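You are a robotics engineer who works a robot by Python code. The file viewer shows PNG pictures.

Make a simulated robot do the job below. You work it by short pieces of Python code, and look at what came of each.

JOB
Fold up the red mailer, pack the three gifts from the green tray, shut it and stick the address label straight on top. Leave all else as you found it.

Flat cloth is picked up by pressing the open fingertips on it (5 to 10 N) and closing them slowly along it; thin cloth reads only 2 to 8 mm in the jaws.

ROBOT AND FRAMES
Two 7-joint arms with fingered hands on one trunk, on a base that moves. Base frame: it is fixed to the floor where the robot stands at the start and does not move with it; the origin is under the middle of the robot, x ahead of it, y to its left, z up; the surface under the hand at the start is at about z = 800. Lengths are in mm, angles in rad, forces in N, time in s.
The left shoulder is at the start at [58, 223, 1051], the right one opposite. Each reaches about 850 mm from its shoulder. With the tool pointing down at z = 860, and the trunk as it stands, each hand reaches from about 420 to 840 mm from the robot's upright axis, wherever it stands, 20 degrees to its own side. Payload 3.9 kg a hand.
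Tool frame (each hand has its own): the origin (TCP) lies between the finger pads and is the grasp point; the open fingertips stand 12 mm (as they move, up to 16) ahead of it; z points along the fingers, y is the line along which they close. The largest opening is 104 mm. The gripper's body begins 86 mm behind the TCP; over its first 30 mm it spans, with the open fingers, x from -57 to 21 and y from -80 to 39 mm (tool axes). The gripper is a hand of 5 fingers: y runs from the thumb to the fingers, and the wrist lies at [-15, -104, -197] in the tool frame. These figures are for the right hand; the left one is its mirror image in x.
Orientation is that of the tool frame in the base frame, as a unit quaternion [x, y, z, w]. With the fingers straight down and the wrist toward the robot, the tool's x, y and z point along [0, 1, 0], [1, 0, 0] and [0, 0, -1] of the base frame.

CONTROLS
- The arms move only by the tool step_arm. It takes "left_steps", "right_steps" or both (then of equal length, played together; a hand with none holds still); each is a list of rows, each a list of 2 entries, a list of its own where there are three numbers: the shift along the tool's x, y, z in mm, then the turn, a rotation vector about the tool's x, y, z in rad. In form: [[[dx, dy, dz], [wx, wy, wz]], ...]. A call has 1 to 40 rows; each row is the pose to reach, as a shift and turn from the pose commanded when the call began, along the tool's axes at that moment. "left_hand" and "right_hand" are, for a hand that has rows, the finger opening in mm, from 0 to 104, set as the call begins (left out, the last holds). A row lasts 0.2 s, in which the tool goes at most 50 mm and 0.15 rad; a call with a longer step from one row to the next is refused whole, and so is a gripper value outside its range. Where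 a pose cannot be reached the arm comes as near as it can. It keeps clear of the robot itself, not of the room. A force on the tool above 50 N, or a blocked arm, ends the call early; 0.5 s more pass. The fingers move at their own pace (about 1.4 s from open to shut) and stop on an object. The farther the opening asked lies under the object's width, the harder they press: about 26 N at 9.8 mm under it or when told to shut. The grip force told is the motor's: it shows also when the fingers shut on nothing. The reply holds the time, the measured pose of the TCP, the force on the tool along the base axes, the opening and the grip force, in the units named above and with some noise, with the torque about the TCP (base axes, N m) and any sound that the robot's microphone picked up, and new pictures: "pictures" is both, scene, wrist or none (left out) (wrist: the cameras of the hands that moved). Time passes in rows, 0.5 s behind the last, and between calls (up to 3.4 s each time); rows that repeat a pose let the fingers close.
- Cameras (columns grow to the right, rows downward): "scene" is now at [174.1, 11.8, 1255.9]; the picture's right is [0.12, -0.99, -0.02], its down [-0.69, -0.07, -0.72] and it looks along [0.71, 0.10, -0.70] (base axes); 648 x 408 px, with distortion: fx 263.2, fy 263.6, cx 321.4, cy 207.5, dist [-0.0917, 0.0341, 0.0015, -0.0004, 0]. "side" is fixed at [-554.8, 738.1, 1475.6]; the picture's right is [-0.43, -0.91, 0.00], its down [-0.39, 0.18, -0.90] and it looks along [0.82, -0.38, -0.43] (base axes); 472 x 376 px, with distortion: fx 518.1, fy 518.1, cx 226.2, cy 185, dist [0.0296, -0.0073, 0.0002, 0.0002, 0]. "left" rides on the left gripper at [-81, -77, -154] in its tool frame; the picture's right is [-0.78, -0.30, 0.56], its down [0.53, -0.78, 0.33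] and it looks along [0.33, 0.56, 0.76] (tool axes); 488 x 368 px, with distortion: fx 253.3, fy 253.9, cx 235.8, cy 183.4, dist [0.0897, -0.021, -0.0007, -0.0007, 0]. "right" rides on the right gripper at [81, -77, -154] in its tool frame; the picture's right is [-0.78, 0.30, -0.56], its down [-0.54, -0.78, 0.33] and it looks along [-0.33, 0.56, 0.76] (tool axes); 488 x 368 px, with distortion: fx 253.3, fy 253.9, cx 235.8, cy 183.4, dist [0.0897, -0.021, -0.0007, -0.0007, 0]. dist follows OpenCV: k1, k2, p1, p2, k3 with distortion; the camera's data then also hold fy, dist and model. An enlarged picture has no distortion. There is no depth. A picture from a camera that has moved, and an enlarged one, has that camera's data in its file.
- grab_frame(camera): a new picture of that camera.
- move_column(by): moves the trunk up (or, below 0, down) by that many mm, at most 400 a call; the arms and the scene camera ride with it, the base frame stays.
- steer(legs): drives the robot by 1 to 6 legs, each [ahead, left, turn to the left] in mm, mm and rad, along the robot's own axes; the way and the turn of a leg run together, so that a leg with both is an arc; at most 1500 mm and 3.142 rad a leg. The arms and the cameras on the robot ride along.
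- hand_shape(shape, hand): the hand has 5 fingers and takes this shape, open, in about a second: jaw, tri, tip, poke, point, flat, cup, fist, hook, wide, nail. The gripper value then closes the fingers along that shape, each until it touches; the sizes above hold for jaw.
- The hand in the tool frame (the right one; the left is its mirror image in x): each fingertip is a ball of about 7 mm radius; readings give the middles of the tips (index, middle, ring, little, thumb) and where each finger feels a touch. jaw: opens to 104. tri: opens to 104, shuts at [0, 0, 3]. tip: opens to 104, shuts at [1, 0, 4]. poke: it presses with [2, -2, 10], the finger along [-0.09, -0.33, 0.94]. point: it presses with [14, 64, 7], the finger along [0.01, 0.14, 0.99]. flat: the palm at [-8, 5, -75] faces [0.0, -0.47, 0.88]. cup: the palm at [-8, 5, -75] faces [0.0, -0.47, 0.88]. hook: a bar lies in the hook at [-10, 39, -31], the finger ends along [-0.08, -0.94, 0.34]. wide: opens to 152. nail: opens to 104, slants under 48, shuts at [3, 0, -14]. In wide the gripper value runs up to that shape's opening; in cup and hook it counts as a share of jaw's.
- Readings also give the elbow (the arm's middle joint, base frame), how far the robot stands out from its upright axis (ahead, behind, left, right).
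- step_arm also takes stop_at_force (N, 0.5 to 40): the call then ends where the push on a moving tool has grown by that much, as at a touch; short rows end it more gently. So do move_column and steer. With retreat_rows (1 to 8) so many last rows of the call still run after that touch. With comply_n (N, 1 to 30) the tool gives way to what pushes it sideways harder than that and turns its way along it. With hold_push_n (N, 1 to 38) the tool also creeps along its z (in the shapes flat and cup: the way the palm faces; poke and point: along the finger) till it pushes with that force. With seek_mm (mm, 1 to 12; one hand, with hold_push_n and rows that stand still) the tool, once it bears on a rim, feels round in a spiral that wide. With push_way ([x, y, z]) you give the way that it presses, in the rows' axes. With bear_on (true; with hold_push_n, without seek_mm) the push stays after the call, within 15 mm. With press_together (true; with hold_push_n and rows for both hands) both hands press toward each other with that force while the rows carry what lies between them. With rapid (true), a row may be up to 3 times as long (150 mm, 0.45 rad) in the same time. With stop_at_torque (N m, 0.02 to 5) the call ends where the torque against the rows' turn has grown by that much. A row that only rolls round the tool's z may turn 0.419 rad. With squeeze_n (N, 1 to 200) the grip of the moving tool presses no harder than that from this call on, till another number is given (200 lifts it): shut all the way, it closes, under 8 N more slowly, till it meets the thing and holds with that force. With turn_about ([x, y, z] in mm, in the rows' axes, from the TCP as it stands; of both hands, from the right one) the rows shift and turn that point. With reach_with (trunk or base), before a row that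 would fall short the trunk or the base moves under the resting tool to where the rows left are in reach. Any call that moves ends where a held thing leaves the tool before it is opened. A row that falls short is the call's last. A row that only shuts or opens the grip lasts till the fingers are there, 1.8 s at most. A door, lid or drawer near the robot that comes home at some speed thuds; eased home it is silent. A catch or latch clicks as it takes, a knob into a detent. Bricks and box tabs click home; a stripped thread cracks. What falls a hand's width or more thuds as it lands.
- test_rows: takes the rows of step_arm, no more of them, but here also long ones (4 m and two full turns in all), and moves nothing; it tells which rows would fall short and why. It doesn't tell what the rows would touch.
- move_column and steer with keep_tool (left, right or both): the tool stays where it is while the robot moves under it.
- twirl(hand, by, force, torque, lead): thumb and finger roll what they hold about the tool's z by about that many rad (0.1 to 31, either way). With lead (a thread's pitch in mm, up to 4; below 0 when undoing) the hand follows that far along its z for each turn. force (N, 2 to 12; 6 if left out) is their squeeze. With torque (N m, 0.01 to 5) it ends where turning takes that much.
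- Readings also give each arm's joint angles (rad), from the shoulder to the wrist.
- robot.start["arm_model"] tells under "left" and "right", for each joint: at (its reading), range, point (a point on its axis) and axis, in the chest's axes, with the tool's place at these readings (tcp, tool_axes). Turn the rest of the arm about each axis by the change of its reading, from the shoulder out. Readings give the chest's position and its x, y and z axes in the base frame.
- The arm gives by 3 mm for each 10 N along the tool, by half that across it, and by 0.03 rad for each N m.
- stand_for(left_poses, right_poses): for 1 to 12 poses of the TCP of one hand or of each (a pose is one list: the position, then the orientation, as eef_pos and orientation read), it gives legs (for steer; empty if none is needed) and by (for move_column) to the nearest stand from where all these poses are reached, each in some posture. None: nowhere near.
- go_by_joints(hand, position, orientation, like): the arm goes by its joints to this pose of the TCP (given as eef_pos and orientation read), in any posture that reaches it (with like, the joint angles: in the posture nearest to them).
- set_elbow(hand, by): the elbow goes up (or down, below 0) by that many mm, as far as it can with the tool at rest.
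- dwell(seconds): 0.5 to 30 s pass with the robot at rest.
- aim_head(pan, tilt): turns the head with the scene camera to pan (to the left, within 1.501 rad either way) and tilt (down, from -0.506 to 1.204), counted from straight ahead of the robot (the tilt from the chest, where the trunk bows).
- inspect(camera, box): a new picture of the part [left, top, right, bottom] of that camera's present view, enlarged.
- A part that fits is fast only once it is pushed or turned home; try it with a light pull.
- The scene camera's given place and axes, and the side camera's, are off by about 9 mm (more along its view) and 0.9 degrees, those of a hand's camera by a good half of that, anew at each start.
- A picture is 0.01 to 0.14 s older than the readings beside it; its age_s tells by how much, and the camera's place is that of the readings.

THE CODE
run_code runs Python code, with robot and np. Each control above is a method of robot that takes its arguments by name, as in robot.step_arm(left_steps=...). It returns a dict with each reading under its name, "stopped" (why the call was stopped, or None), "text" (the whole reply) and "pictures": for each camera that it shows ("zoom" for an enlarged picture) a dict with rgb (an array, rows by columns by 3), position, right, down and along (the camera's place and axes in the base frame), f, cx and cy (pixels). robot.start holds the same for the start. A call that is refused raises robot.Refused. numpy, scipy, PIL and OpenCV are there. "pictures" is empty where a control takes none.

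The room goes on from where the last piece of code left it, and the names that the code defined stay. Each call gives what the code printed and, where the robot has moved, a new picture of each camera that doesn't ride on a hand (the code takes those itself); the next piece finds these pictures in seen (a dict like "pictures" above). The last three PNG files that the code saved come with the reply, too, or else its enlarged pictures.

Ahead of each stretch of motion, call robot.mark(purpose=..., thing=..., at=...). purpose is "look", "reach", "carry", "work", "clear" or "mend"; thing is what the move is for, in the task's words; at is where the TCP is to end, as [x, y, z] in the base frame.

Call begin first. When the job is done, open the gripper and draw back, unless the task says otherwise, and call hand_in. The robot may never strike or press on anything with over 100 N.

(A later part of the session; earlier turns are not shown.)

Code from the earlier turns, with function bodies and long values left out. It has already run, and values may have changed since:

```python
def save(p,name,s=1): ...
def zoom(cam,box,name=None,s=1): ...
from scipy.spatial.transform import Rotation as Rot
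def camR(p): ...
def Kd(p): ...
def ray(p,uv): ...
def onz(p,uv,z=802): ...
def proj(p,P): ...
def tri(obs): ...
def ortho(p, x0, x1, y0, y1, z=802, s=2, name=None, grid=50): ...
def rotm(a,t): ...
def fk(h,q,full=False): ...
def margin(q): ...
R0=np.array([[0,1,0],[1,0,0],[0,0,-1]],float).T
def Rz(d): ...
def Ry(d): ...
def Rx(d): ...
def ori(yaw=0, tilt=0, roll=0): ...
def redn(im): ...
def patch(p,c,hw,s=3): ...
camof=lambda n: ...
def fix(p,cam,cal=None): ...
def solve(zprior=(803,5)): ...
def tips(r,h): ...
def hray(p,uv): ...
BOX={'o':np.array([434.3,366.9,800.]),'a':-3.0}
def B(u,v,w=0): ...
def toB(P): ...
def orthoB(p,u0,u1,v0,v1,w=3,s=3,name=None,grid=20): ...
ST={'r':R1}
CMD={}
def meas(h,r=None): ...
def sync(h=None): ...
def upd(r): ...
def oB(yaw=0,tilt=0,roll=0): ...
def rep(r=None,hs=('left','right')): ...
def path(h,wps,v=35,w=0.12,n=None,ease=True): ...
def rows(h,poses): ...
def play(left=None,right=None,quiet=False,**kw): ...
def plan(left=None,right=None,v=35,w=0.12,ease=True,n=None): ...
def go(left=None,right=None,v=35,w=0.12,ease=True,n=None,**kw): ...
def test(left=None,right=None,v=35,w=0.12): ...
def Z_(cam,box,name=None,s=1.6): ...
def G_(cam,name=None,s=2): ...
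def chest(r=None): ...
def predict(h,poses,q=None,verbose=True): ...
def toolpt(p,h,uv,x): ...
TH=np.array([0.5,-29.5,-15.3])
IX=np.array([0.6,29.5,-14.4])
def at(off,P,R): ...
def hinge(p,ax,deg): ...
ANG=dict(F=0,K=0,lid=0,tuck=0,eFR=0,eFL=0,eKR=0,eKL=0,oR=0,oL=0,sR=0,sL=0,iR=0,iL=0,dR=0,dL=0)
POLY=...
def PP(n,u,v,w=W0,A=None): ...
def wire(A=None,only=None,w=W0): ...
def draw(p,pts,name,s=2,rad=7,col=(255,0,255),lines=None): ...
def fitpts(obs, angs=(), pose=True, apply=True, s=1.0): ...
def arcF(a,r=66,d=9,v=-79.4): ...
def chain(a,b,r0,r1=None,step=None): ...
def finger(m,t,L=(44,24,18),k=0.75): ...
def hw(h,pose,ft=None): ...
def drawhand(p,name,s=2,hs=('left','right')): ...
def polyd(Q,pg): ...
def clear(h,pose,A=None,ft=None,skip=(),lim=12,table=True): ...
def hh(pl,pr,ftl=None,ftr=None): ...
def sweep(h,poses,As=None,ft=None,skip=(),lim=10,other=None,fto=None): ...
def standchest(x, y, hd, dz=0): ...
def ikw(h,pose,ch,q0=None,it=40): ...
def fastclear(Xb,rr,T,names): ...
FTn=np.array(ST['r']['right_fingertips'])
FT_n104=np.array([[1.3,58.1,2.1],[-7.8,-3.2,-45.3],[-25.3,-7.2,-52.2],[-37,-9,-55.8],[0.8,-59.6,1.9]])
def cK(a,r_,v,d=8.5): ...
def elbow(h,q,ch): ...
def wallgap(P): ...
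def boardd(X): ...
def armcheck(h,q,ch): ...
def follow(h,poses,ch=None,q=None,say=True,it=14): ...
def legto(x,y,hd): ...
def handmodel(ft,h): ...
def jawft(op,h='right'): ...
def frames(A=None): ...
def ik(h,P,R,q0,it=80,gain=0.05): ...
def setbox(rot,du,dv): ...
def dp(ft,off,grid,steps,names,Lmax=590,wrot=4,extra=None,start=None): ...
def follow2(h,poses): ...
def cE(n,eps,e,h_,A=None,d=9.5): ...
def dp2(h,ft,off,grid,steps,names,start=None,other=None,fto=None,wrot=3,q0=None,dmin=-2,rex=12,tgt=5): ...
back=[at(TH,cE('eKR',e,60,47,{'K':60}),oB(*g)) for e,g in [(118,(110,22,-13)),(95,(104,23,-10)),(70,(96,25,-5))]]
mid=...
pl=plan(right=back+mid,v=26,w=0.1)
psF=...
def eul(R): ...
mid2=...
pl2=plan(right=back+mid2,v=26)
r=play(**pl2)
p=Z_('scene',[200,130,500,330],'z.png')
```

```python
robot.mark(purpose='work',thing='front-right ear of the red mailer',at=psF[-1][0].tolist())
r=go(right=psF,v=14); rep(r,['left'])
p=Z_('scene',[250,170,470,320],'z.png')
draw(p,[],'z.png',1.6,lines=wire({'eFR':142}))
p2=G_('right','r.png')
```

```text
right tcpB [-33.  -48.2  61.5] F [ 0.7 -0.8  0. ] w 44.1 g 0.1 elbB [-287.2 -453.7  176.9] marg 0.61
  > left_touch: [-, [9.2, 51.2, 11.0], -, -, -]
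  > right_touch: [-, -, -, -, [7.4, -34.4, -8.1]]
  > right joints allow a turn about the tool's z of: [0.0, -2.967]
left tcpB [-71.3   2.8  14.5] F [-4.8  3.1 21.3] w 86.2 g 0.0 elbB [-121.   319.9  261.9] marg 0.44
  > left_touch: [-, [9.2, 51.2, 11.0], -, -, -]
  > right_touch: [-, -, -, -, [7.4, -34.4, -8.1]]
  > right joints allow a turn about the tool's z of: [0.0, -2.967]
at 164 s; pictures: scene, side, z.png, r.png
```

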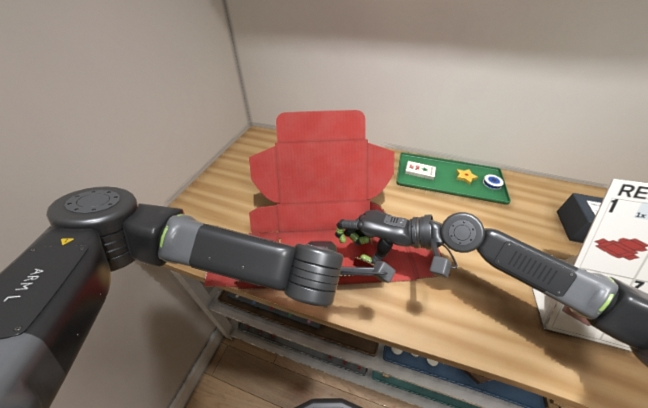

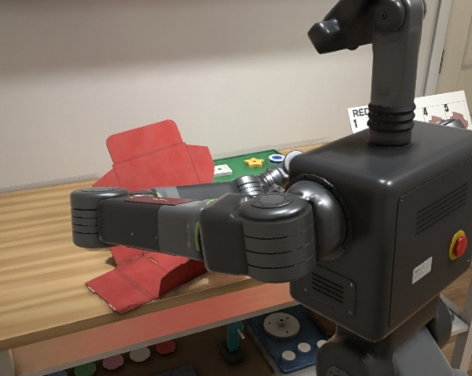

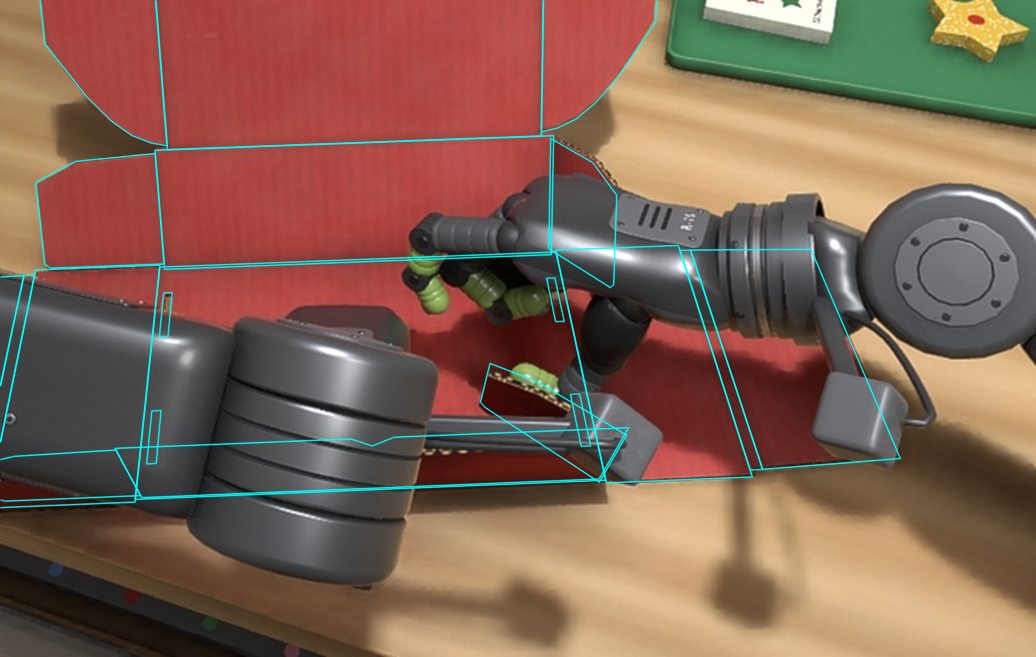

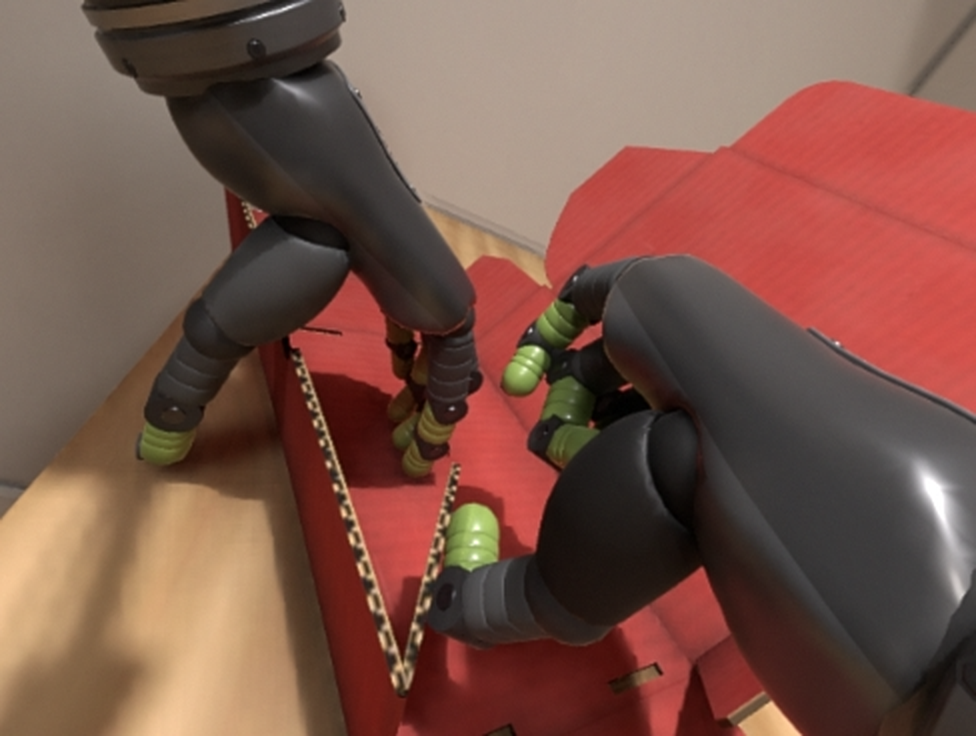

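```python
import itertools,time
MX=np.array([-1,1,1.]); FTnL=FTn*MX; THL=TH*MX; IXL=IX*MX
ANG['eKR']=70; ANG['eFR']=72; ANG['F']=76
MID=(TH+IX)/2
for (u,v,yaw,tilt,roll) in [(5,-50,64,0,0),(5,-50,64,0,8),(10,-45,55,0,5),(5,-55,75,0,5),(10,-50,64,1,12),(15,-45,45,0,0)]:
    pose=at(MID,B(u,v,10.3),oB(yaw,tilt,roll))
    print((u,v,yaw,tilt,roll),end=' '); sweep('right',[pose],ft=FTn,other=meas('left'),lim=14,skip=('thT','idxT')); follow2('right',[pose])
```

```text
(5, -50, 64, 0, 0) right {'idx/base': (1.3, 0), 'th/base': (3.3, 0), 'idx/table': (4.3, 0), 'th/table': (6.3, 0)} hands (17, 'cam', 'cam', 0)
0.81/44 [-204.7 -395.7  208. ]
(5, -50, 64, 0, 8) right {'idx/base': (1.4, 0), 'th/base': (3.3, 0), 'idx/table': (4.4, 0), 'th/table': (6.3, 0)} hands (28, 'idx', 'idx', 0)
0.91/43 [-202.2 -390.6  205.3]
(10, -45, 55, 0, 5) right {'idx/base': (1.4, 0), 'th/base': (3.3, 0), 'idx/table': (4.4, 0), 'th/table': (6.3, 0)} hands (25, 'cam', 'cam', 0)
0.82/43 [-203.4 -392.6  205.6]
(5, -55, 75, 0, 5) right {'idx/base': (1.4, 0), 'th/base': (3.3, 0), 'idx/table': (4.4, 0), 'th/table': (6.3, 0)} hands (20, 'idx', 'idx', 0)
0.96/43 [-199.2 -384.7  202.7]
(10, -50, 64, 1, 12) right {'idx/base': (2.0, 0), 'th/base': (2.6, 0), 'idx/table': (5.0, 0), 'th/table': (5.6, 0), 'mid/base': (13.3, 0), 'ring/base': (13.6, 0)} hands (33, 'idx', 'idx', 0)
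0.97/43 [-200.8 -386.6  202.1]
(15, -45, 45, 0, 0) right {'idx/base': (1.3, 0), 'th/base': (3.3, 0), 'idx/table': (4.3, 0), 'th/table': (6.3, 0)} hands (19, 'wrist', 'cam', 0)
0.73/41 [-205.9 -388.6  195.2]
at 164 s; pictures: none, as the robot has not moved
```

```python
HR=at(MID,B(2,-54,10.3),oB(64,0,2))
grid=list(itertools.product([-125,-110,-95,-80,-65,-50,-35],[0,15,30,45],[-30,-15,0,15,30]))
t=time.time()
names=['base','F','K','lid','dL','eKL','eFL','oL','iL','eKR','eFR']
stepsK=[({'eKL':e},cE('eKL',e,58,52)) for e in (0,35,70,105,140)]
pK=dp2('left',FTnL,THL,grid,stepsK,names,other=HR,fto=FTn)
print(time.time()-t)
stepsF=[({'eFL':e,'eKL':70},cE('eFL',e,58,46)) for e in (0,40,80,120,145,165)]
pF=dp2('left',FTnL,THL,grid,stepsF,names,other=HR,fto=FTn)
print(time.time()-t)
```

```text
{'eKL': 0} [110.7 176.   42.1] (-95, 45, 30) (2.5, 0.68, 149, 135, 203)
{'eKL': 35} [ 80.4 171.   59.6] (-95, 45, 30) (9.3, 0.81, 125, 130, 210)
{'eKL': 70} [ 58.1 146.8  72.5] (-95, 45, 30) (12.5, 0.93, 117, 114, 213)
{'eKL': 105} [ 51.9 112.2  76.1] (-95, 45, 30) (11.2, 1.03, 123, 85, 207)
{'eKL': 140} [63.9 79.7 69.1] (-95, 45, 30) (5.7, 1.05, 141, 55, 198)
8.701252937316895
{'eFL': 0, 'eKL': 70} [-96.8 176.   44.1] (-80, 30, -30) (1.1, 0.37, 82, 139, 316)
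{'eFL': 40, 'eKL': 70} [-58.5 168.5  53.7] (-80, 30, -30) (9.0, 0.37, 92, 118, 322)
{'eFL': 80, 'eKL': 70} [-33.8 137.4  59.9] (-80, 30, -30) (7.0, 0.36, 108, 87, 326)
{'eFL': 120, 'eKL': 70} [-34.3  97.2  59.7] (-80, 30, -30) (10.1, 0.36, 121, 50, 328)
{'eFL': 145, 'eKL': 70} [-47.8  75.9  56.4] (-80, 30, -30) (6.0, 0.35, 126, 34, 327)
{'eFL': 165, 'eKL': 70} [-64.2  64.4  52.3] (-80, 30, -30) (1.8, 0.35, 126, 34, 326)
21.948143482208252
at 164 s; pictures: none, as the robot has not moved
```

```python
sync('right')
def earfree(pose,n='eFR',rng=range(60,160,5)):
    X,rr,nm=hw('right',pose,FTn); Xb=toB(X)
    return [ (e,round(float(fastclear(Xb,rr,frames({n:e}),[n]).min()))) for e in rng]
wp=[at(TH,B(-28,-76,60),oB(64,24,12)),at(TH,B(-8,-72,52),oB(64,14,8)),at(MID,B(6,-48,16),oB(64,0,2))]
ps=plan(right=wp,v=16)['right']
for P in ps:
    X,rr,nm=hw('right',P,FTn); Xb=toB(X); s=''
    for e in range(60,160,5):
        T=frames({'eFR':e})['eFR']; Q=(Xb-T[:3,3])@T[:3,:3]; d=(polyd(Q,POLY['eFR'])-rr).min(); s+='%4d'%round(d)
    print(np.round(toB(P[0]+P[1]@TH)),s,hh(meas('left'),P,None,FTn))
sweep('right',ps,ft=FTn,lim=12)
```

```text
[-37. -77.  61.]   11   8   4   1  -2  -4  -7  -8 -10 -10  -9  -9  -8  -8  -7  -1   5  10  16  21 (23, 'idx', 'idxT')
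[-26. -76.  60.]   20  16  12   8   4   1  -3  -6 -10 -10 -10  -9  -8  -4   0   6  12  19  25  31 (28, 'idx', 'idxT')
[-12. -73.  56.]   32  27  22  17  12   8   3  -2  -7 -10  -9  -4   1   5  11  16  22  28  34  40 (33, 'idx', 'idxT')
[ -7. -72.  48.]   38  32  27  21  16  10   5   0  -4  -5  -6  -2   3   8  13  19  24  30  36  43 (29, 'cam', 'cam')
[ -6. -72.  38.]   40  35  29  23  17  11   5   0  -4  -5  -6  -3   2   6  12  17  23  29  35  41 (24, 'cam', 'cam')
[ -6. -73.  27.]   41  36  31  25  19  12   6   0  -4  -6  -8  -5   0   4  10  15  21  27  33  39 (20, 'cam', 'cam')
[ -7. -75.  16.]   41  36  31  25  19  13   7   1  -5  -8 -10  -7  -3   3   8  14  20  26  32  37 (20, 'cam', 'cam')
right {'th/eFR': (3.0, 0), 'idxT/base': (5.3, 6), 'thT/base': (5.6, 6), 'idx/base': (7.0, 6), 'idxT/table': (8.3, 6), 'thT/table': (8.6, 6), 'th/base': (9.0, 6), 'idx/table': (10.0, 6)} hands
at 164 s; pictures: none, as the robot has not moved
```

```python
wp=[at(TH,B(-22,-75,60),oB(66,24,12)),at(TH,B(5,-74,52),oB(70,13,8)),at(MID,B(17,-50,15),oB(72,0,4))]
ps=plan(right=wp,v=16)['right']
for P in ps:
    X,rr,nm=hw('right',P,FTn); Xb=toB(X); s=''
    for e in range(90,140,5):
        T=frames({'eFR':e})['eFR']; Q=(Xb-T[:3,3])@T[:3,:3]; d=(polyd(Q,POLY['eFR'])-rr).min(); s+='%4d'%round(d)
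    print(np.round(toB(P[0]+P[1]@TH)),s,hh(meas('left'),P,None,FTn))
sweep('right',ps,ft=FTn,lim=20); follow2('right',ps)
HR=at(MID,B(17,-50,10.3),oB(72,0,4))
for p_ in pK[-2:]+pF[-3:]: print(hh(p_,HR,FTnL,FTn))
```

```text
[-37. -76.  61.]   -7  -9 -10 -10  -9  -9  -8  -8  -7  -1 (22, 'idx', 'idxT')
[-25. -75.  60.]   -3  -6 -10 -10 -10  -9  -8  -4   1   6 (28, 'idx', 'idxT')
[-11. -74.  59.]    1  -4  -7  -8  -6  -2   3   8  13  18 (34, 'idx', 'idxT')
[  3. -74.  54.]   10   8   6   5   7  11  15  20  25  30 (39, 'idx', 'idxT')
[  6. -74.  47.]   14  11   9   9  10  14  18  22  27  32 (38, 'idx', 'idxT')
[  8. -75.  37.]   15  12   9   9  10  13  18  22  26  31 (36, 'idx', 'idxT')
[  8. -76.  26.]   14  10   7   7   8  12  16  20  25  30 (34, 'idx', 'idx')
[  8. -78.  15.]   12   7   5   4   6  10  14  19  24  30 (34, 'idx', 'idx')
right {'th/eFR': (2.9, 0), 'idxT/base': (4.3, 7), 'thT/base': (4.6, 7), 'idx/base': (6.1, 7), 'idxT/table': (7.3, 7), 'thT/table': (7.6, 7), 'th/base': (8.0, 7), 'idx/table': (9.1, 7), 'th/table': (11.0, 7), 'mid/base': (19.7, 7)} hands 
0.67/66 0.72/60 0.79/52 0.87/45 0.91/43 0.93/43 0.95/44 0.97/44 [-194.1 -380.4  207. ]
(81, 'idx', 'palm')
(49, 'idx', 'palm')
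(50, 'idx', 'palm')
(38, 'idx', 'palm')
(42, 'idx', 'palm')
at 164 s; pictures: none, as the robot has not moved
```

```python
def hold(h,N=20,n=7):
    return play(**{h:[CMD[h]]*n},hold_push_n=N,push_way=(CMD[h][1].T@[0,0,-1]).tolist(),bear_on=True)
robot.mark(purpose='reach',thing='base of the red mailer (to hold it down)',at=HR[0].tolist())
wp[-1]=at(MID,B(17,-50,13),oB(72,0,4))
r=go(right=wp,v=16)
r=hold('right',18); rep(r,['left']); print(np.round(toB(tips(r,'right')),1))
p=Z_('scene',[220,150,440,300],'z.png'); draw(p,[],'z.png',1.6,lines=wire())
p2=G_('right','r.png')
```

```text
right tcpB [ 16.1 -47.   -4. ] F [1.3 0.3 1.2] w 44.1 g 0.0 elbB [-186.5 -382.9  205.9] marg 0.96
  > left_touch: [-, [10.3, 51.5, 11.8], -, -, -]
  > right_touch: [-, -, -, -, [-2.7, -24.6, -7.4]]
  > right joints allow a turn about the tool's z of: [3.316, -2.443]
right tcpB [ 16.2 -46.8  -4.2] F [-4.2 -3.  16.9] w 43.7 g 0.0 elbB [-188.4 -380.   203.3] marg 0.97
  > left_touch: [-, [10.0, 52.5, 10.8], -, -, -]
  > right_touch: [[5.2, 25.7, -7.2], -, -, -, [-1.9, -25.3, -7.4]]
  > right joints allow a turn about the tool's z of: [3.316, -2.443]
left tcpB [-72.8   3.7  14.3] F [-3.7  1.7 20.1] w 86.6 g 0.0 elbB [-118.4  319.8  259. ] marg 0.43
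  > left_touch: [-, [10.0, 52.5, 10.8], -, -, -]
  > right_touch: [[5.2, 25.7, -7.2], -, -, -, [-1.9, -25.3, -7.4]]
  > right joints allow a turn about the tool's z of: [3.316, -2.443]
[[ 25.5 -19.    9.5]
 [ 27.  -54.   41.3]
 [ 41.5 -62.4  48.9]
 [ 52.  -66.   55.2]
 [  7.2 -74.7  10.3]]
at 168 s; pictures: scene, side, z.png, r.png
```

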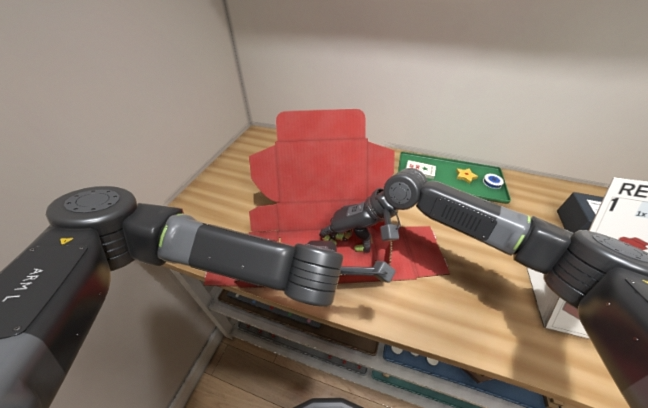

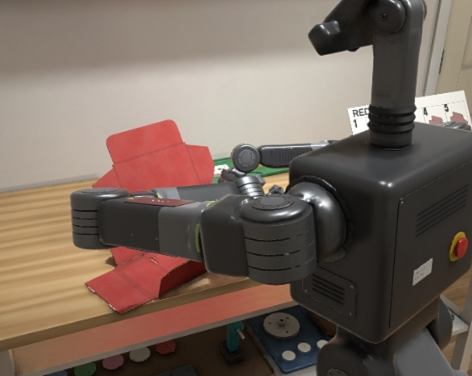

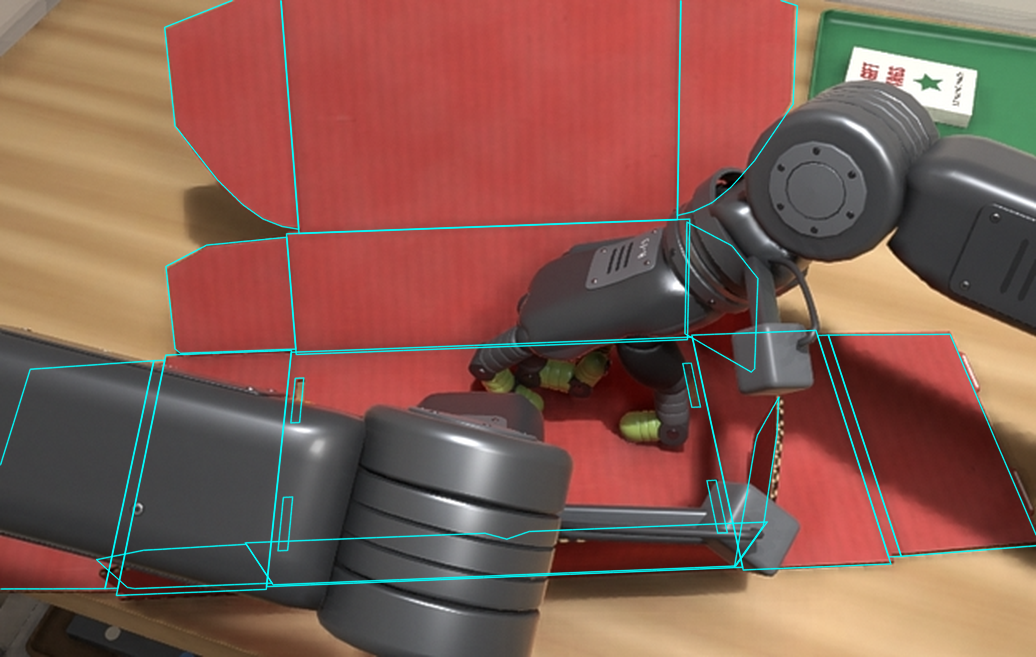

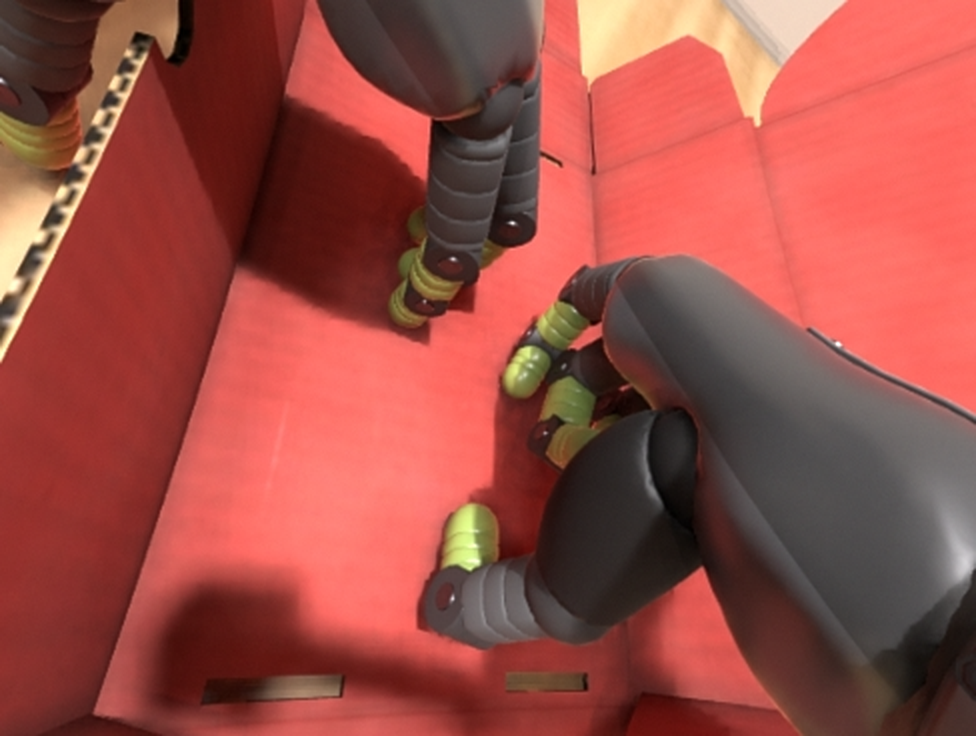

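```python
sync('right'); HRm=meas('right')
def sc(pose,A,ft,off,h='left',names=names,rex=12):
    Am,nm=handmodel(ft,h); k=np.linalg.norm(Am[:,:3]-off,axis=1)>rex
    Xb=toB(Am[k,:3]@pose[1].T+pose[0]); d=fastclear(Xb,Am[k,3],frames(A),names); i=d.argmin(); return round(float(d[i]),1),str(nm[k][i])
res=[]
for g in itertools.product([-115,-105,-95,-85,-75],[20,30,40,50],[10,20,30]):
    pose=at(THL,cE('eKL',0,60,52),oB(*g)); res.append((sc(pose,{'eKL':0},FTnL,THL),g))
res.sort(reverse=True); print(res[:12])
```

```text
[((7.0, 'th'), (-115, 50, 30)), ((5.3, 'th'), (-105, 50, 30)), ((5.3, 'th'), (-115, 40, 30)), ((3.5, 'th'), (-95, 50, 30)), ((3.5, 'th'), (-105, 40, 30)), ((3.4, 'th'), (-115, 30, 30)), ((2.1, 'lit'), (-105, 50, 20)), ((1.6, 'th'), (-85, 50, 30)), ((1.6, 'th'), (-95, 40, 30)), ((1.6, 'th'), (-105, 30, 30)), ((1.6, 'lit'), (-95, 50, 20)), ((1.4, 'th'), (-115, 20, 30))]
at 168 s; pictures: none, as the robot has not moved
```

```python
CMD['left']=meas('left')
P0L,R0L=CMD['left']
# leg 1 (jaw): up out of the front wall, over to the left
leg1=[(P0L+[0,0,45],R0L),(B(-72,12,112),oB(-8,0,2)),(B(-45,110,140),oB(-45,16,12)),(B(10,175,135),oB(-80,32,22))]
ps1=plan(left=leg1,v=34,w=0.13)['left']
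sweep('left',ps1[2:],ft=jawft(86,'left'),other=HRm,fto=FTn,lim=20); follow2('left',ps1); print(len(ps1))
sweep('left',ps1[-1:],ft=FT_n104*MX,other=HRm,fto=FTn,lim=30)
CMD['left']=ps1[-1]
gK=(-102,43,28)
leg2=[at(THL,B(75,222,85),oB(-95,40,27)),at(THL,B(122,208,45),oB(*gK)),at(THL,cE('eKL',0,61,52,d=16),oB(*gK))]
ps2=plan(left=leg2,v=24)['left']; sweep('left',ps2,ft=FTnL,other=HRm,fto=FTn,lim=14); follow2('left',ps2); print(len(ps2))
CMD['left']=ps2[-1]
eK=[0,25,50,75,100,125,148]; gs=[gK,gK,(-100,43,27),(-98,42,26),(-98,40,24),(-100,38,22),(-104,36,20)]
leg3=[at(THL,cE('eKL',e,ee,52),oB(*g)) for e,g,ee in zip(eK,gs,[61,60,59,58,58,58,58])]
for e,p_ in zip(eK,leg3): print(e,toB(p_[0]+p_[1]@THL).round(),sc(p_,{'eKL':e},FTnL,THL),hh(p_,HRm,FTnL,FTn))
follow2('left',leg3)
CMD['left']=(P0L,R0L)
```

```text
left {} hands (28, 'idxT', 'palm', 0)
0.42/209 0.40/208 0.38/204 0.35/199 0.31/186 0.25/167 0.20/145 0.16/123 0.13/103 0.13/88 0.15/79 0.19/74 0.25/72 0.33/73 0.41/71 0.49/71 0.42/72 0.41/76 [-300.5  531.   267.6]
18
left {} hands (148, 'idxT', 'palm', 0)
left {'lit/dL': (3.5, 8), 'mid/eKL': (4.2, 8), 'thT/eKL': (7.0, 8), 'ring/dL': (7.5, 8), 'th/eKL': (8.5, 8), 'idxT/eKL': (13.6, 7)} hands (128, 'idx', 'idx', 8)
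0.38/77 0.42/80 0.46/87 0.49/99 0.52/118 0.53/146 0.36/179 0.38/182 0.48/175 [-144.3  365.8  249. ]
9
0 [111. 179.  42.] (3.5, 'th') (127, 'idx', 'idx')
25 [ 88. 176.  55.] (8.3, 'th') (125, 'idx', 'idx')
50 [ 69. 163.  66.] (11.4, 'th') (117, 'idx', 'idx')
75 [ 56. 142.  74.] (12.6, 'th') (101, 'idxT', 'idx')
100 [ 52. 117.  76.] (11.8, 'th') (78, 'idx', 'palm')
125 [57. 93. 73.] (8.8, 'th') (54, 'idx', 'palm')
148 [69. 74. 66.] (4.0, 'th') (36, 'idx', 'palm')
0.51/164 0.64/137 0.79/121 0.94/114 0.99/117 0.95/130 0.93/152 [-158.1  395.2  252.6]
at 168 s; pictures: none, as the robot has not moved
```

```python
CMD['left']=(P0L-[0,0,10],R0L)
robot.mark(purpose='reach',thing='back-left ear of the red mailer',at=leg2[-1][0].tolist())
r=go(left=leg1,v=34,w=0.13)
print('err',np.round(meas('left')[0]-CMD['left'][0],1)); sync('left')
r=upd(robot.hand_shape(shape='nail',hand='left')); rep(r)
p=Z_('scene',[170,90,470,310],'z.png'); draw(p,[],'z.png',1.6,lines=wire())
p2=G_('left','l.png')
```

```text
left tcpB [ 16.1 175.7 131.7] F [0.  0.  0.1] w 86.2 g 0.0 elbB [-284.6  528.7  284.5] marg 0.31
  > right_touch: [[5.2, 26.0, -6.1], -, -, -, [-2.1, -25.4, -7.4]]
  > left joints allow a turn about the tool's z of: [2.618, -1.222]
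err [ 5.6  2.5 -3.3]
left tcpB [ 16.  175.8 131.7] F [ 0.1  0.2 -0.7] w 101.7 g 0.0 elbB [-284.6  528.7  284.5] marg 0.31
right tcpB [ 18.  -45.5  -3. ] F [-3.9 -4.  17.3] w 44.2 g 0.0 elbB [-189.8 -378.9  202.5] marg 0.96
  > right_touch: [[5.3, 26.2, -6.4], -, -, -, [-1.8, -25.1, -7.2]]
at 173 s; pictures: scene, side, z.png, l.png
```

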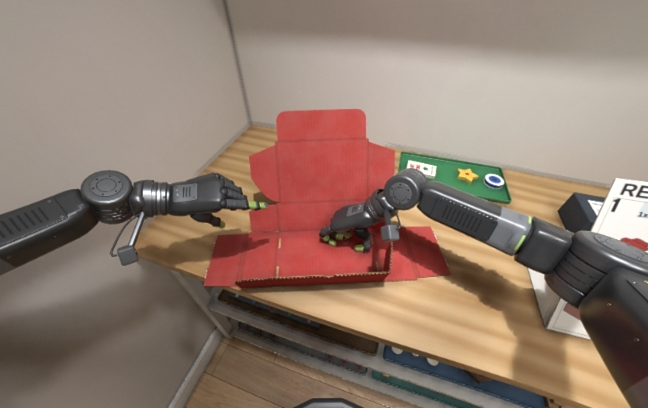

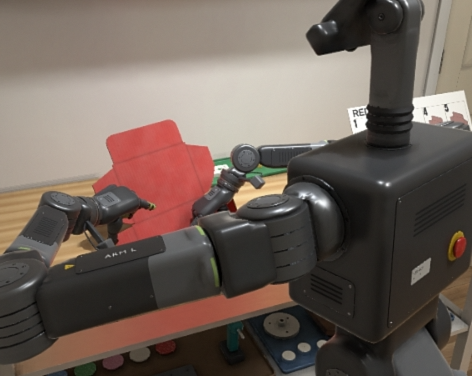

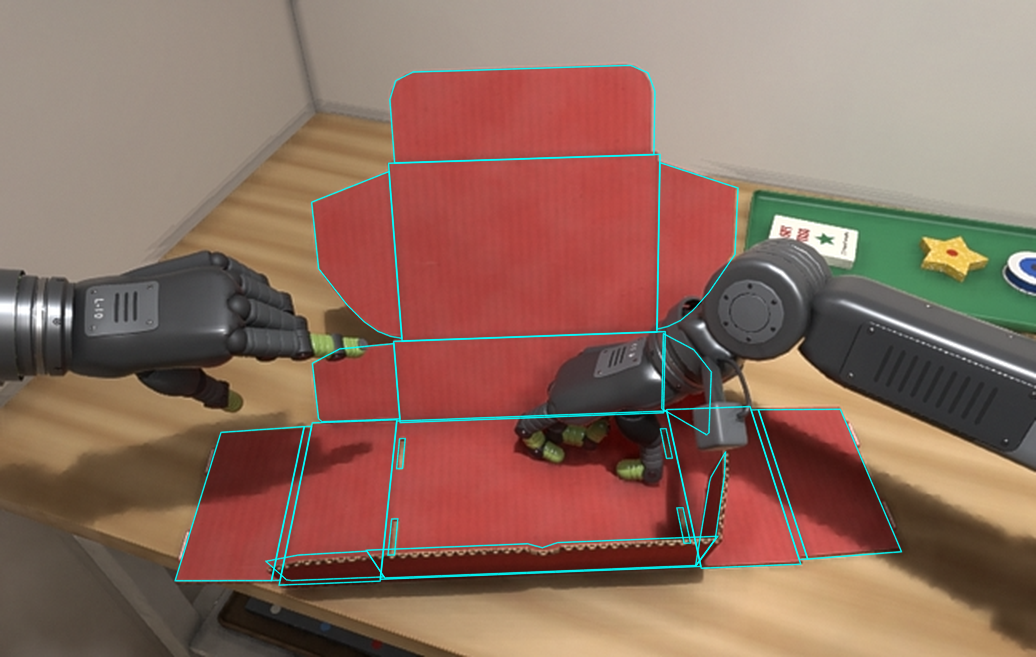

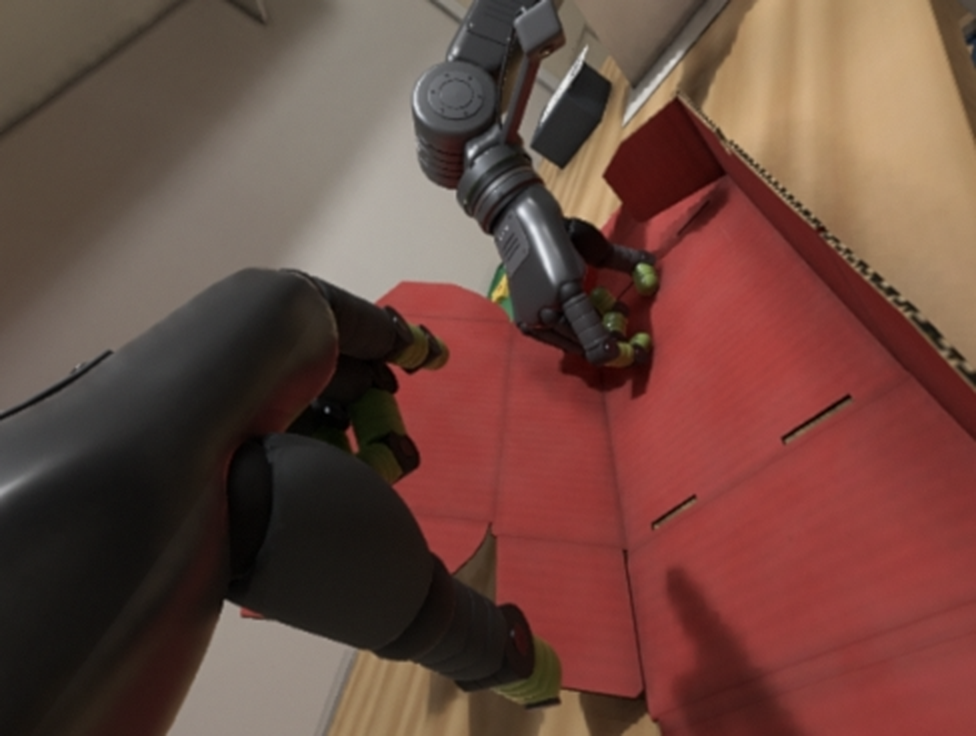

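```python
ANG['F']=78; ANG['eFR']=69
r=go(left=leg2,v=22,left_hand=44); print(np.round(toB(tips(r,'left')),1))
p=Z_('scene',[190,130,370,280],'z.png'); draw(p,[],'z.png',1.6,lines=wire())
p2=G_('left','l.png'); draw(p2,[],'l.png',2,lines=wire())
```

```text
left tcpB [107.4 149.4  46.6] F [-0.6  0.2  0. ] w 44.5 g 0.0 elbB [-166.1  374.1  183.7] marg 0.41
  > right_touch: [[5.4, 27.3, -6.4], -, -, -, [-1.8, -23.5, -6.6]]
  > left joints allow a turn about the tool's z of: [0.873, -2.269]
[[ 90.6 141.6  72.8]
 [107.4 185.3  77.8]
 [120.6 190.9  90.9]
 [131.4 193.2  99.1]
 [117.2 179.9  38.5]]
at 176 s; pictures: scene, side, z.png, l.png
```

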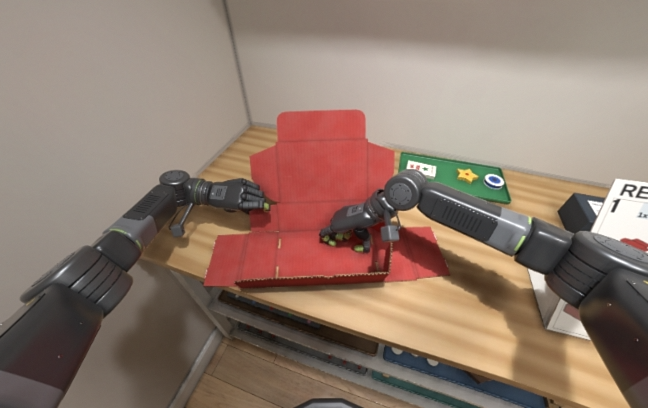

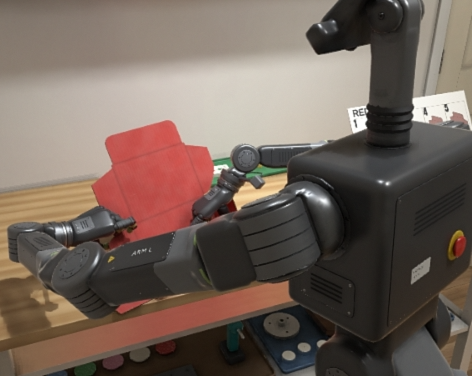

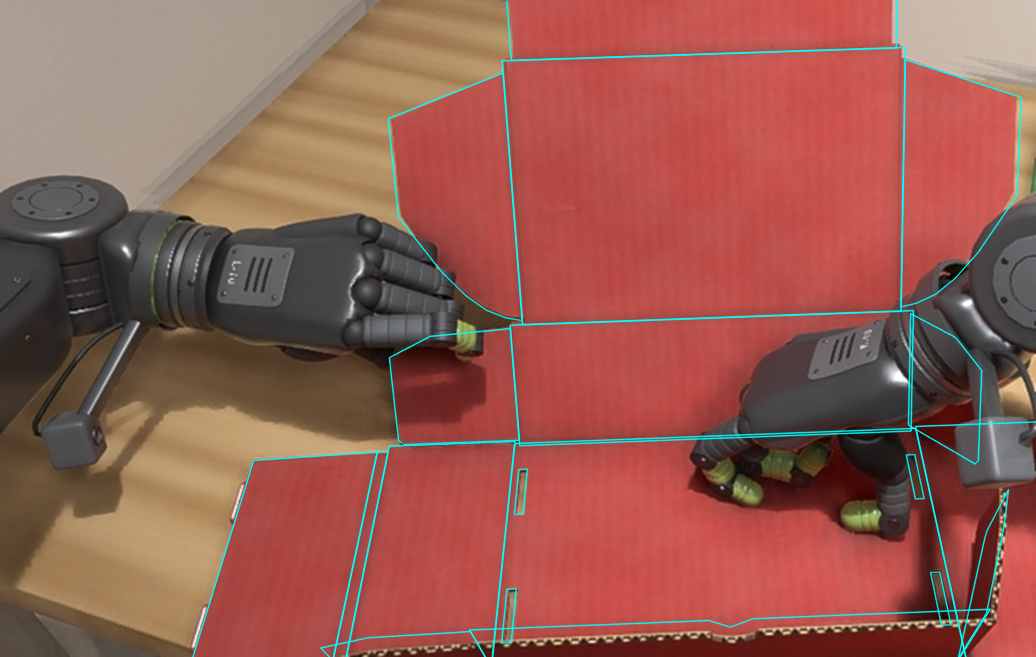

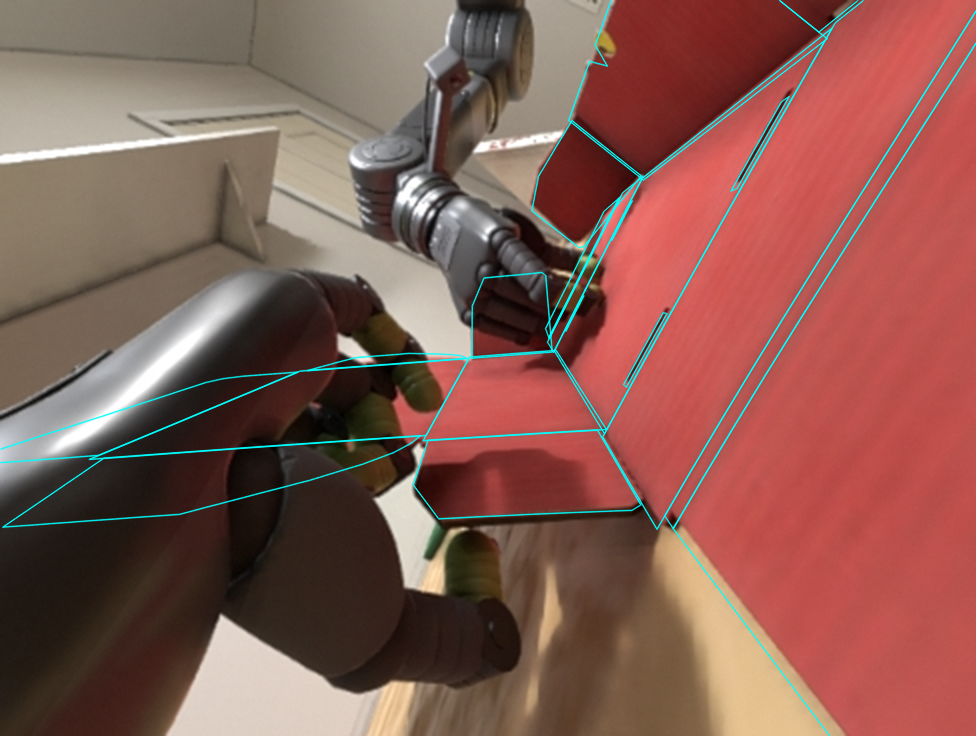

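```python
leg3[-1]=at(THL,cE('eKL',151,58,52),oB(-105,36,20))
robot.mark(purpose='work',thing='back-left ear of the red mailer',at=leg3[-1][0].tolist())
r=go(left=leg3,v=15); rep(r,['right']); print(np.round(toB(tips(r,'left')),1))
p=Z_('scene',[220,130,400,280],'z.png'); draw(p,[],'z.png',1.6,lines=wire({'eKL':151}))
p2=G_('left','l.png'); draw(p2,[],'l.png',2,lines=wire({'eKL':151}))
```

```text
left tcpB [61.8 39.1 68.3] F [-0.4  0.2  0.9] w 44.5 g 0.1 elbB [-172.8  378.2  177.7] marg 0.53
  > left_touch: [-, -, -, -, [5.1, -52.0, -14.0]]
  > right_touch: [[5.4, 27.4, -5.4], -, -, -, [-1.9, -23.8, -6.8]]
  > left joints allow a turn about the tool's z of: [1.571, -1.745]
right tcpB [ 18.1 -45.6  -3. ] F [-3.4 -2.3 18.4] w 44.0 g 0.0 elbB [-187.3 -377.6  205.7] marg 0.96
  > left_touch: [-, -, -, -, [5.1, -52.0, -14.0]]
  > right_touch: [[5.4, 27.4, -5.4], -, -, -, [-1.9, -23.8, -6.8]]
  > left joints allow a turn about the tool's z of: [1.571, -1.745]
[[ 47.7  27.8  94.8]
 [ 65.5  70.3 103.9]
 [ 80.2  74.1 116.2]
 [ 91.8  75.3 123.5]
 [ 71.2  70.9  62.6]]
at 179 s; pictures: scene, side, z.png, l.png
```

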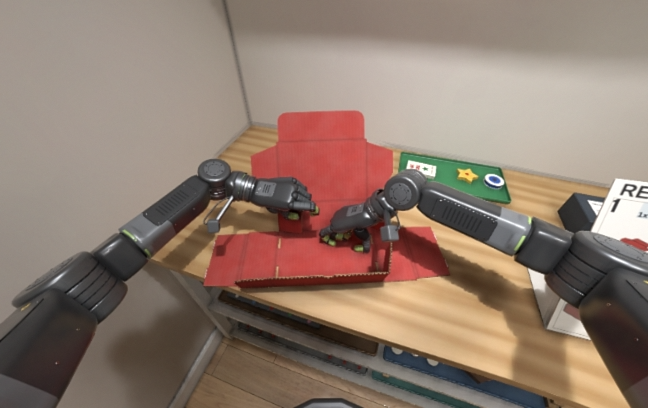

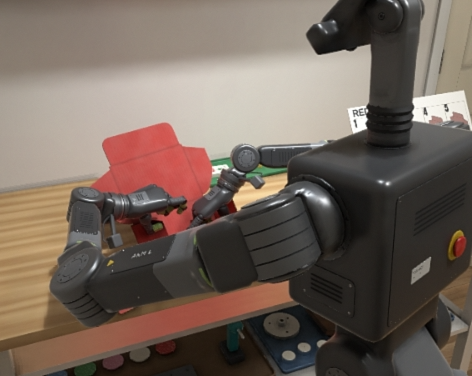

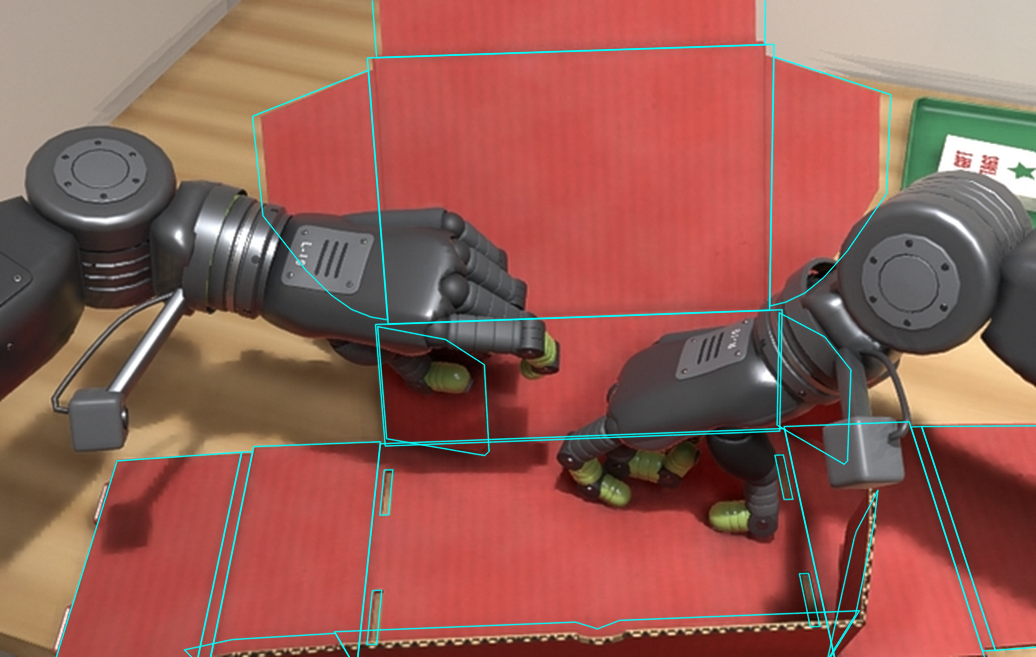

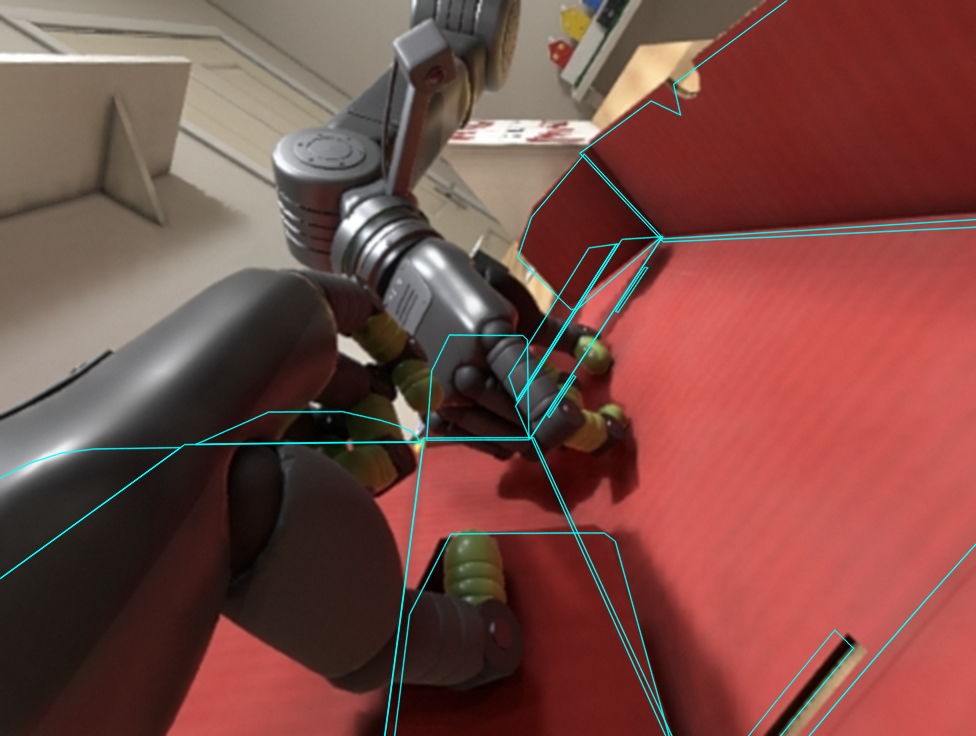

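```python
ANG['K']=59; ANG['eKL']=75; ANG['F']=77.5
sync('left'); S0=CMD['left']
backL=[at(THL,cE('eKL',120,58,52),oB(-100,37,20)),at(THL,cE('eKL',90,58,52),oB(-95,37,15)),at(THL,B(50,150,73),oB(-88,35,8))]
midL=[at(THL,B(5,168,80),oB(-76,31,-3)),at(THL,B(-60,183,92),oB(-66,28,-12)),at(THL,B(-108,184,82),oB(-62,28,-15)),at(THL,B(-107,178,45),oB(-62,28,-15))]
plL=plan(left=backL+midL,v=26)['left']
sweep('left',plL[5:],ft=FTnL,other=HRm,fto=FTn,lim=14); follow2('left',plL); print(len(plL))
CMD['left']=plL[-1]
eF=[0,30,60,90,120,145,166]; gF=[(-62,28,-15),(-62,29,-16),(-63,30,-18),(-65,30,-20),(-68,30,-22),(-73,30,-26),(-80,30,-30)]
legF=[at(THL,cE('eFL',e,58,46),oB(*g)) for e,g in zip(eF,gF)]
for e,p_ in zip(eF,legF): print(e,toB(p_[0]+p_[1]@THL).round(),sc(p_,{'eFL':e},FTnL,THL),hh(p_,HRm,FTnL,FTn))
follow2('left',plL+legF)
CMD['left']=S0
```

```text
left {'mid/eFL': (0.8, 9), 'idxT/eFL': (6.7, 9), 'idx/eFL': (9.5, 9), 'thT/eKL': (9.6, 0), 'thT/eFL': (9.7, 8), 'midT/eFL': (10.1, 9), 'ring/eFL': (10.7, 9), 'mid/eKL': (12.1, 0), 'th/eFL': (13.2, 8)} hands (104, 'idx', 'idx', 0)
0.53/160 0.52/148 0.50/138 0.50/130 0.50/123 0.52/115 0.54/104 0.58/94 0.60/86 0.58/80 0.49/77 0.40/76 0.37/77 0.39/78 0.43/80 [-339.3  541.7  249.3]
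15
0 [-96. 176.  45.] (4.9, 'th') (137, 'idx', 'idx')
30 [-66. 173.  51.] (10.0, 'th') (123, 'idx', 'idx')
60 [-42. 155.  57.] (9.7, 'mid') (102, 'idx', 'idx')
90 [-30. 127.  59.] (9.1, 'lit') (78, 'idx', 'idx')
120 [-33.  97.  59.] (8.2, 'th') (50, 'idx', 'palm')
145 [-46.  76.  56.] (4.5, 'th') (35, 'idx', 'palm')
166 [-64.  64.  52.] (1.5, 'th') (40, 'idx', 'palm')
0.53/160 0.52/148 0.50/138 0.50/130 0.50/123 0.52/115 0.54/104 0.58/94 0.60/86 0.58/80 0.49/77 0.40/76 0.37/77 0.39/78 0.43/80 0.46/80 0.56/83 0.60/88 0.63/96 0.64/105 0.60/114 0.54/124 [-223.2  449.7  190.4]
at 179 s; pictures: none, as the robot has not moved
```

```python
midL=[at(THL,B(5,168,80),oB(-76,31,0)),at(THL,B(-60,183,90),oB(-66,28,-7)),at(THL,B(-108,184,82),oB(-60,27,-9)),at(THL,B(-106,178,48),oB(-60,27,-9))]
plL=plan(left=backL+midL,v=26)['left']
sweep('left',plL[5:],ft=FTnL,other=HRm,fto=FTn,lim=10); follow2('left',plL)
mn=min(min(clear('left',p_,None,FTnL,lim=30).values()) for p_ in plL[6:])
print(mn)
if mn>3.5:
    robot.mark(purpose='reach',thing='front-left ear of the red mailer',at=plL[-1][0].tolist())
    r=play(left=plL); print(np.round(toB(tips(r,'left')),1))
    p=Z_('scene',[170,150,400,320],'z.png'); draw(p,[],'z.png',1.6,lines=wire())
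    p2=G_('left','l.png'); draw(p2,[],'l.png',2,lines=wire())
```

```text
left {'mid/eFL': (1.7, 8), 'idxT/eFL': (7.5, 8), 'thT/eFL': (9.8, 8)} hands (105, 'idx', 'idx', 0)
0.53/159 0.52/147 0.50/137 0.50/129 0.51/122 0.53/110 0.58/97 0.62/88 0.59/81 0.48/77 0.37/76 0.30/75 0.32/76 0.36/77 [-339.7  544.4  260.6]
Traceback (most recent call last):
  File "code100", line 4, in <module>
    mn=min(min(clear('left',p_,None,FTnL,lim=30).values()) for p_ in plL[6:])
  File "code100", line 4, in <genexpr>
    mn=min(min(clear('left',p_,None,FTnL,lim=30).values()) for p_ in plL[6:])
           ~~~^^^^^^^^^^^^^^^^^^^^^^^^^^^^^^^^^^^^^^^^^^^^
ValueError: min() iterable argument is empty
at 179 s; pictures: none, as the robot has not moved
```

```python
res=[]
for g in itertools.product([-75,-65,-55,-45],[20,30,38,46],[-25,-15,-5]):
    a=sc(at(THL,B(-104,178,49),oB(*g)),{},FTnL,THL); b=sc(at(THL,cE('eFL',0,59,49),oB(*g)),{},FTnL,THL); res.append((min(a,b),g))
res.sort(reverse=True)
for x in res[:14]:
    q,m=ikw('left',at(THL,B(-104,178,49),oB(*x[1])),chest()); print(x,round(m,2))
```

```text
((9.7, 'th'), (-45, 46, -25)) 0.35
((9.4, 'th'), (-45, 46, -15)) 0.31
((9.2, 'th'), (-45, 46, -5)) 0.27
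((8.9, 'th'), (-45, 38, -25)) 0.34
((8.9, 'mid'), (-45, 38, -15)) 0.28
((8.1, 'th'), (-55, 46, -25)) 0.43
((8.1, 'mid'), (-45, 30, -15)) 0.27
((8.0, 'th'), (-45, 30, -25)) 0.35
((7.9, 'mid'), (-45, 38, -5)) 0.23
((7.8, 'th'), (-55, 46, -15)) 0.4
((7.5, 'th'), (-55, 46, -5)) 0.36
((7.3, 'th'), (-55, 38, -25)) 0.43
((7.2, 'th'), (-55, 38, -15)) 0.38
((7.0, 'th'), (-45, 20, -15)) 0.29
at 179 s; pictures: none, as the robot has not moved
```

```python
g0=(-55,38,-20)
midL=[at(THL,B(5,168,80),oB(-74,36,-2)),at(THL,B(-60,183,90),oB(-61,38,-13)),at(THL,B(-107,184,82),oB(*g0)),at(THL,B(-105,178,49),oB(*g0))]
plL=plan(left=backL+midL,v=26)['left']
sweep('left',plL[5:],ft=FTnL,other=HRm,fto=FTn,lim=10); follow2('left',plL)
mn=min(min(list(clear('left',p_,None,FTnL,lim=30).values())+[99]) for p_ in plL[6:])
print(mn)
if mn>3.5:
    robot.mark(purpose='reach',thing='front-left ear of the red mailer',at=plL[-1][0].tolist())
    r=play(left=plL); print(np.round(toB(tips(r,'left')),1))
    p=Z_('scene',[170,150,400,320],'z.png'); draw(p,[],'z.png',1.6,lines=wire())
    p2=G_('left','l.png'); draw(p2,[],'l.png',2,lines=wire())
```

```text
left {'mid/eFL': (7.5, 9), 'thT/eFL': (8.6, 9), 'thT/eKL': (9.5, 0)} hands (105, 'idx', 'idx', 0)
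0.53/160 0.52/148 0.50/138 0.50/130 0.50/124 0.50/116 0.49/105 0.49/96 0.46/89 0.43/85 0.43/85 0.39/88 0.34/91 0.36/93 0.41/99 [-386.3  538.9  206.4]
7.497003441710378
left tcpB [-83.8 154.1  58.2] F [0.3 0.1 0.1] w 44.9 g 0.1 elbB [-376.8  540.8  216.2] marg 0.37
  > right_touch: [[4.6, 26.1, -6.4], -, -, -, [-2.7, -23.5, -7.1]]
  > left joints allow a turn about the tool's z of: [3.142, -0.175]
[[ -68.4  148.2   85.7]
 [ -86.3  191.6   87.3]
 [ -76.   208.1   87.9]
 [ -67.7  219.    86.2]
 [-105.4  179.2   52.3]]
at 184 s; pictures: scene, side, z.png, l.png
```

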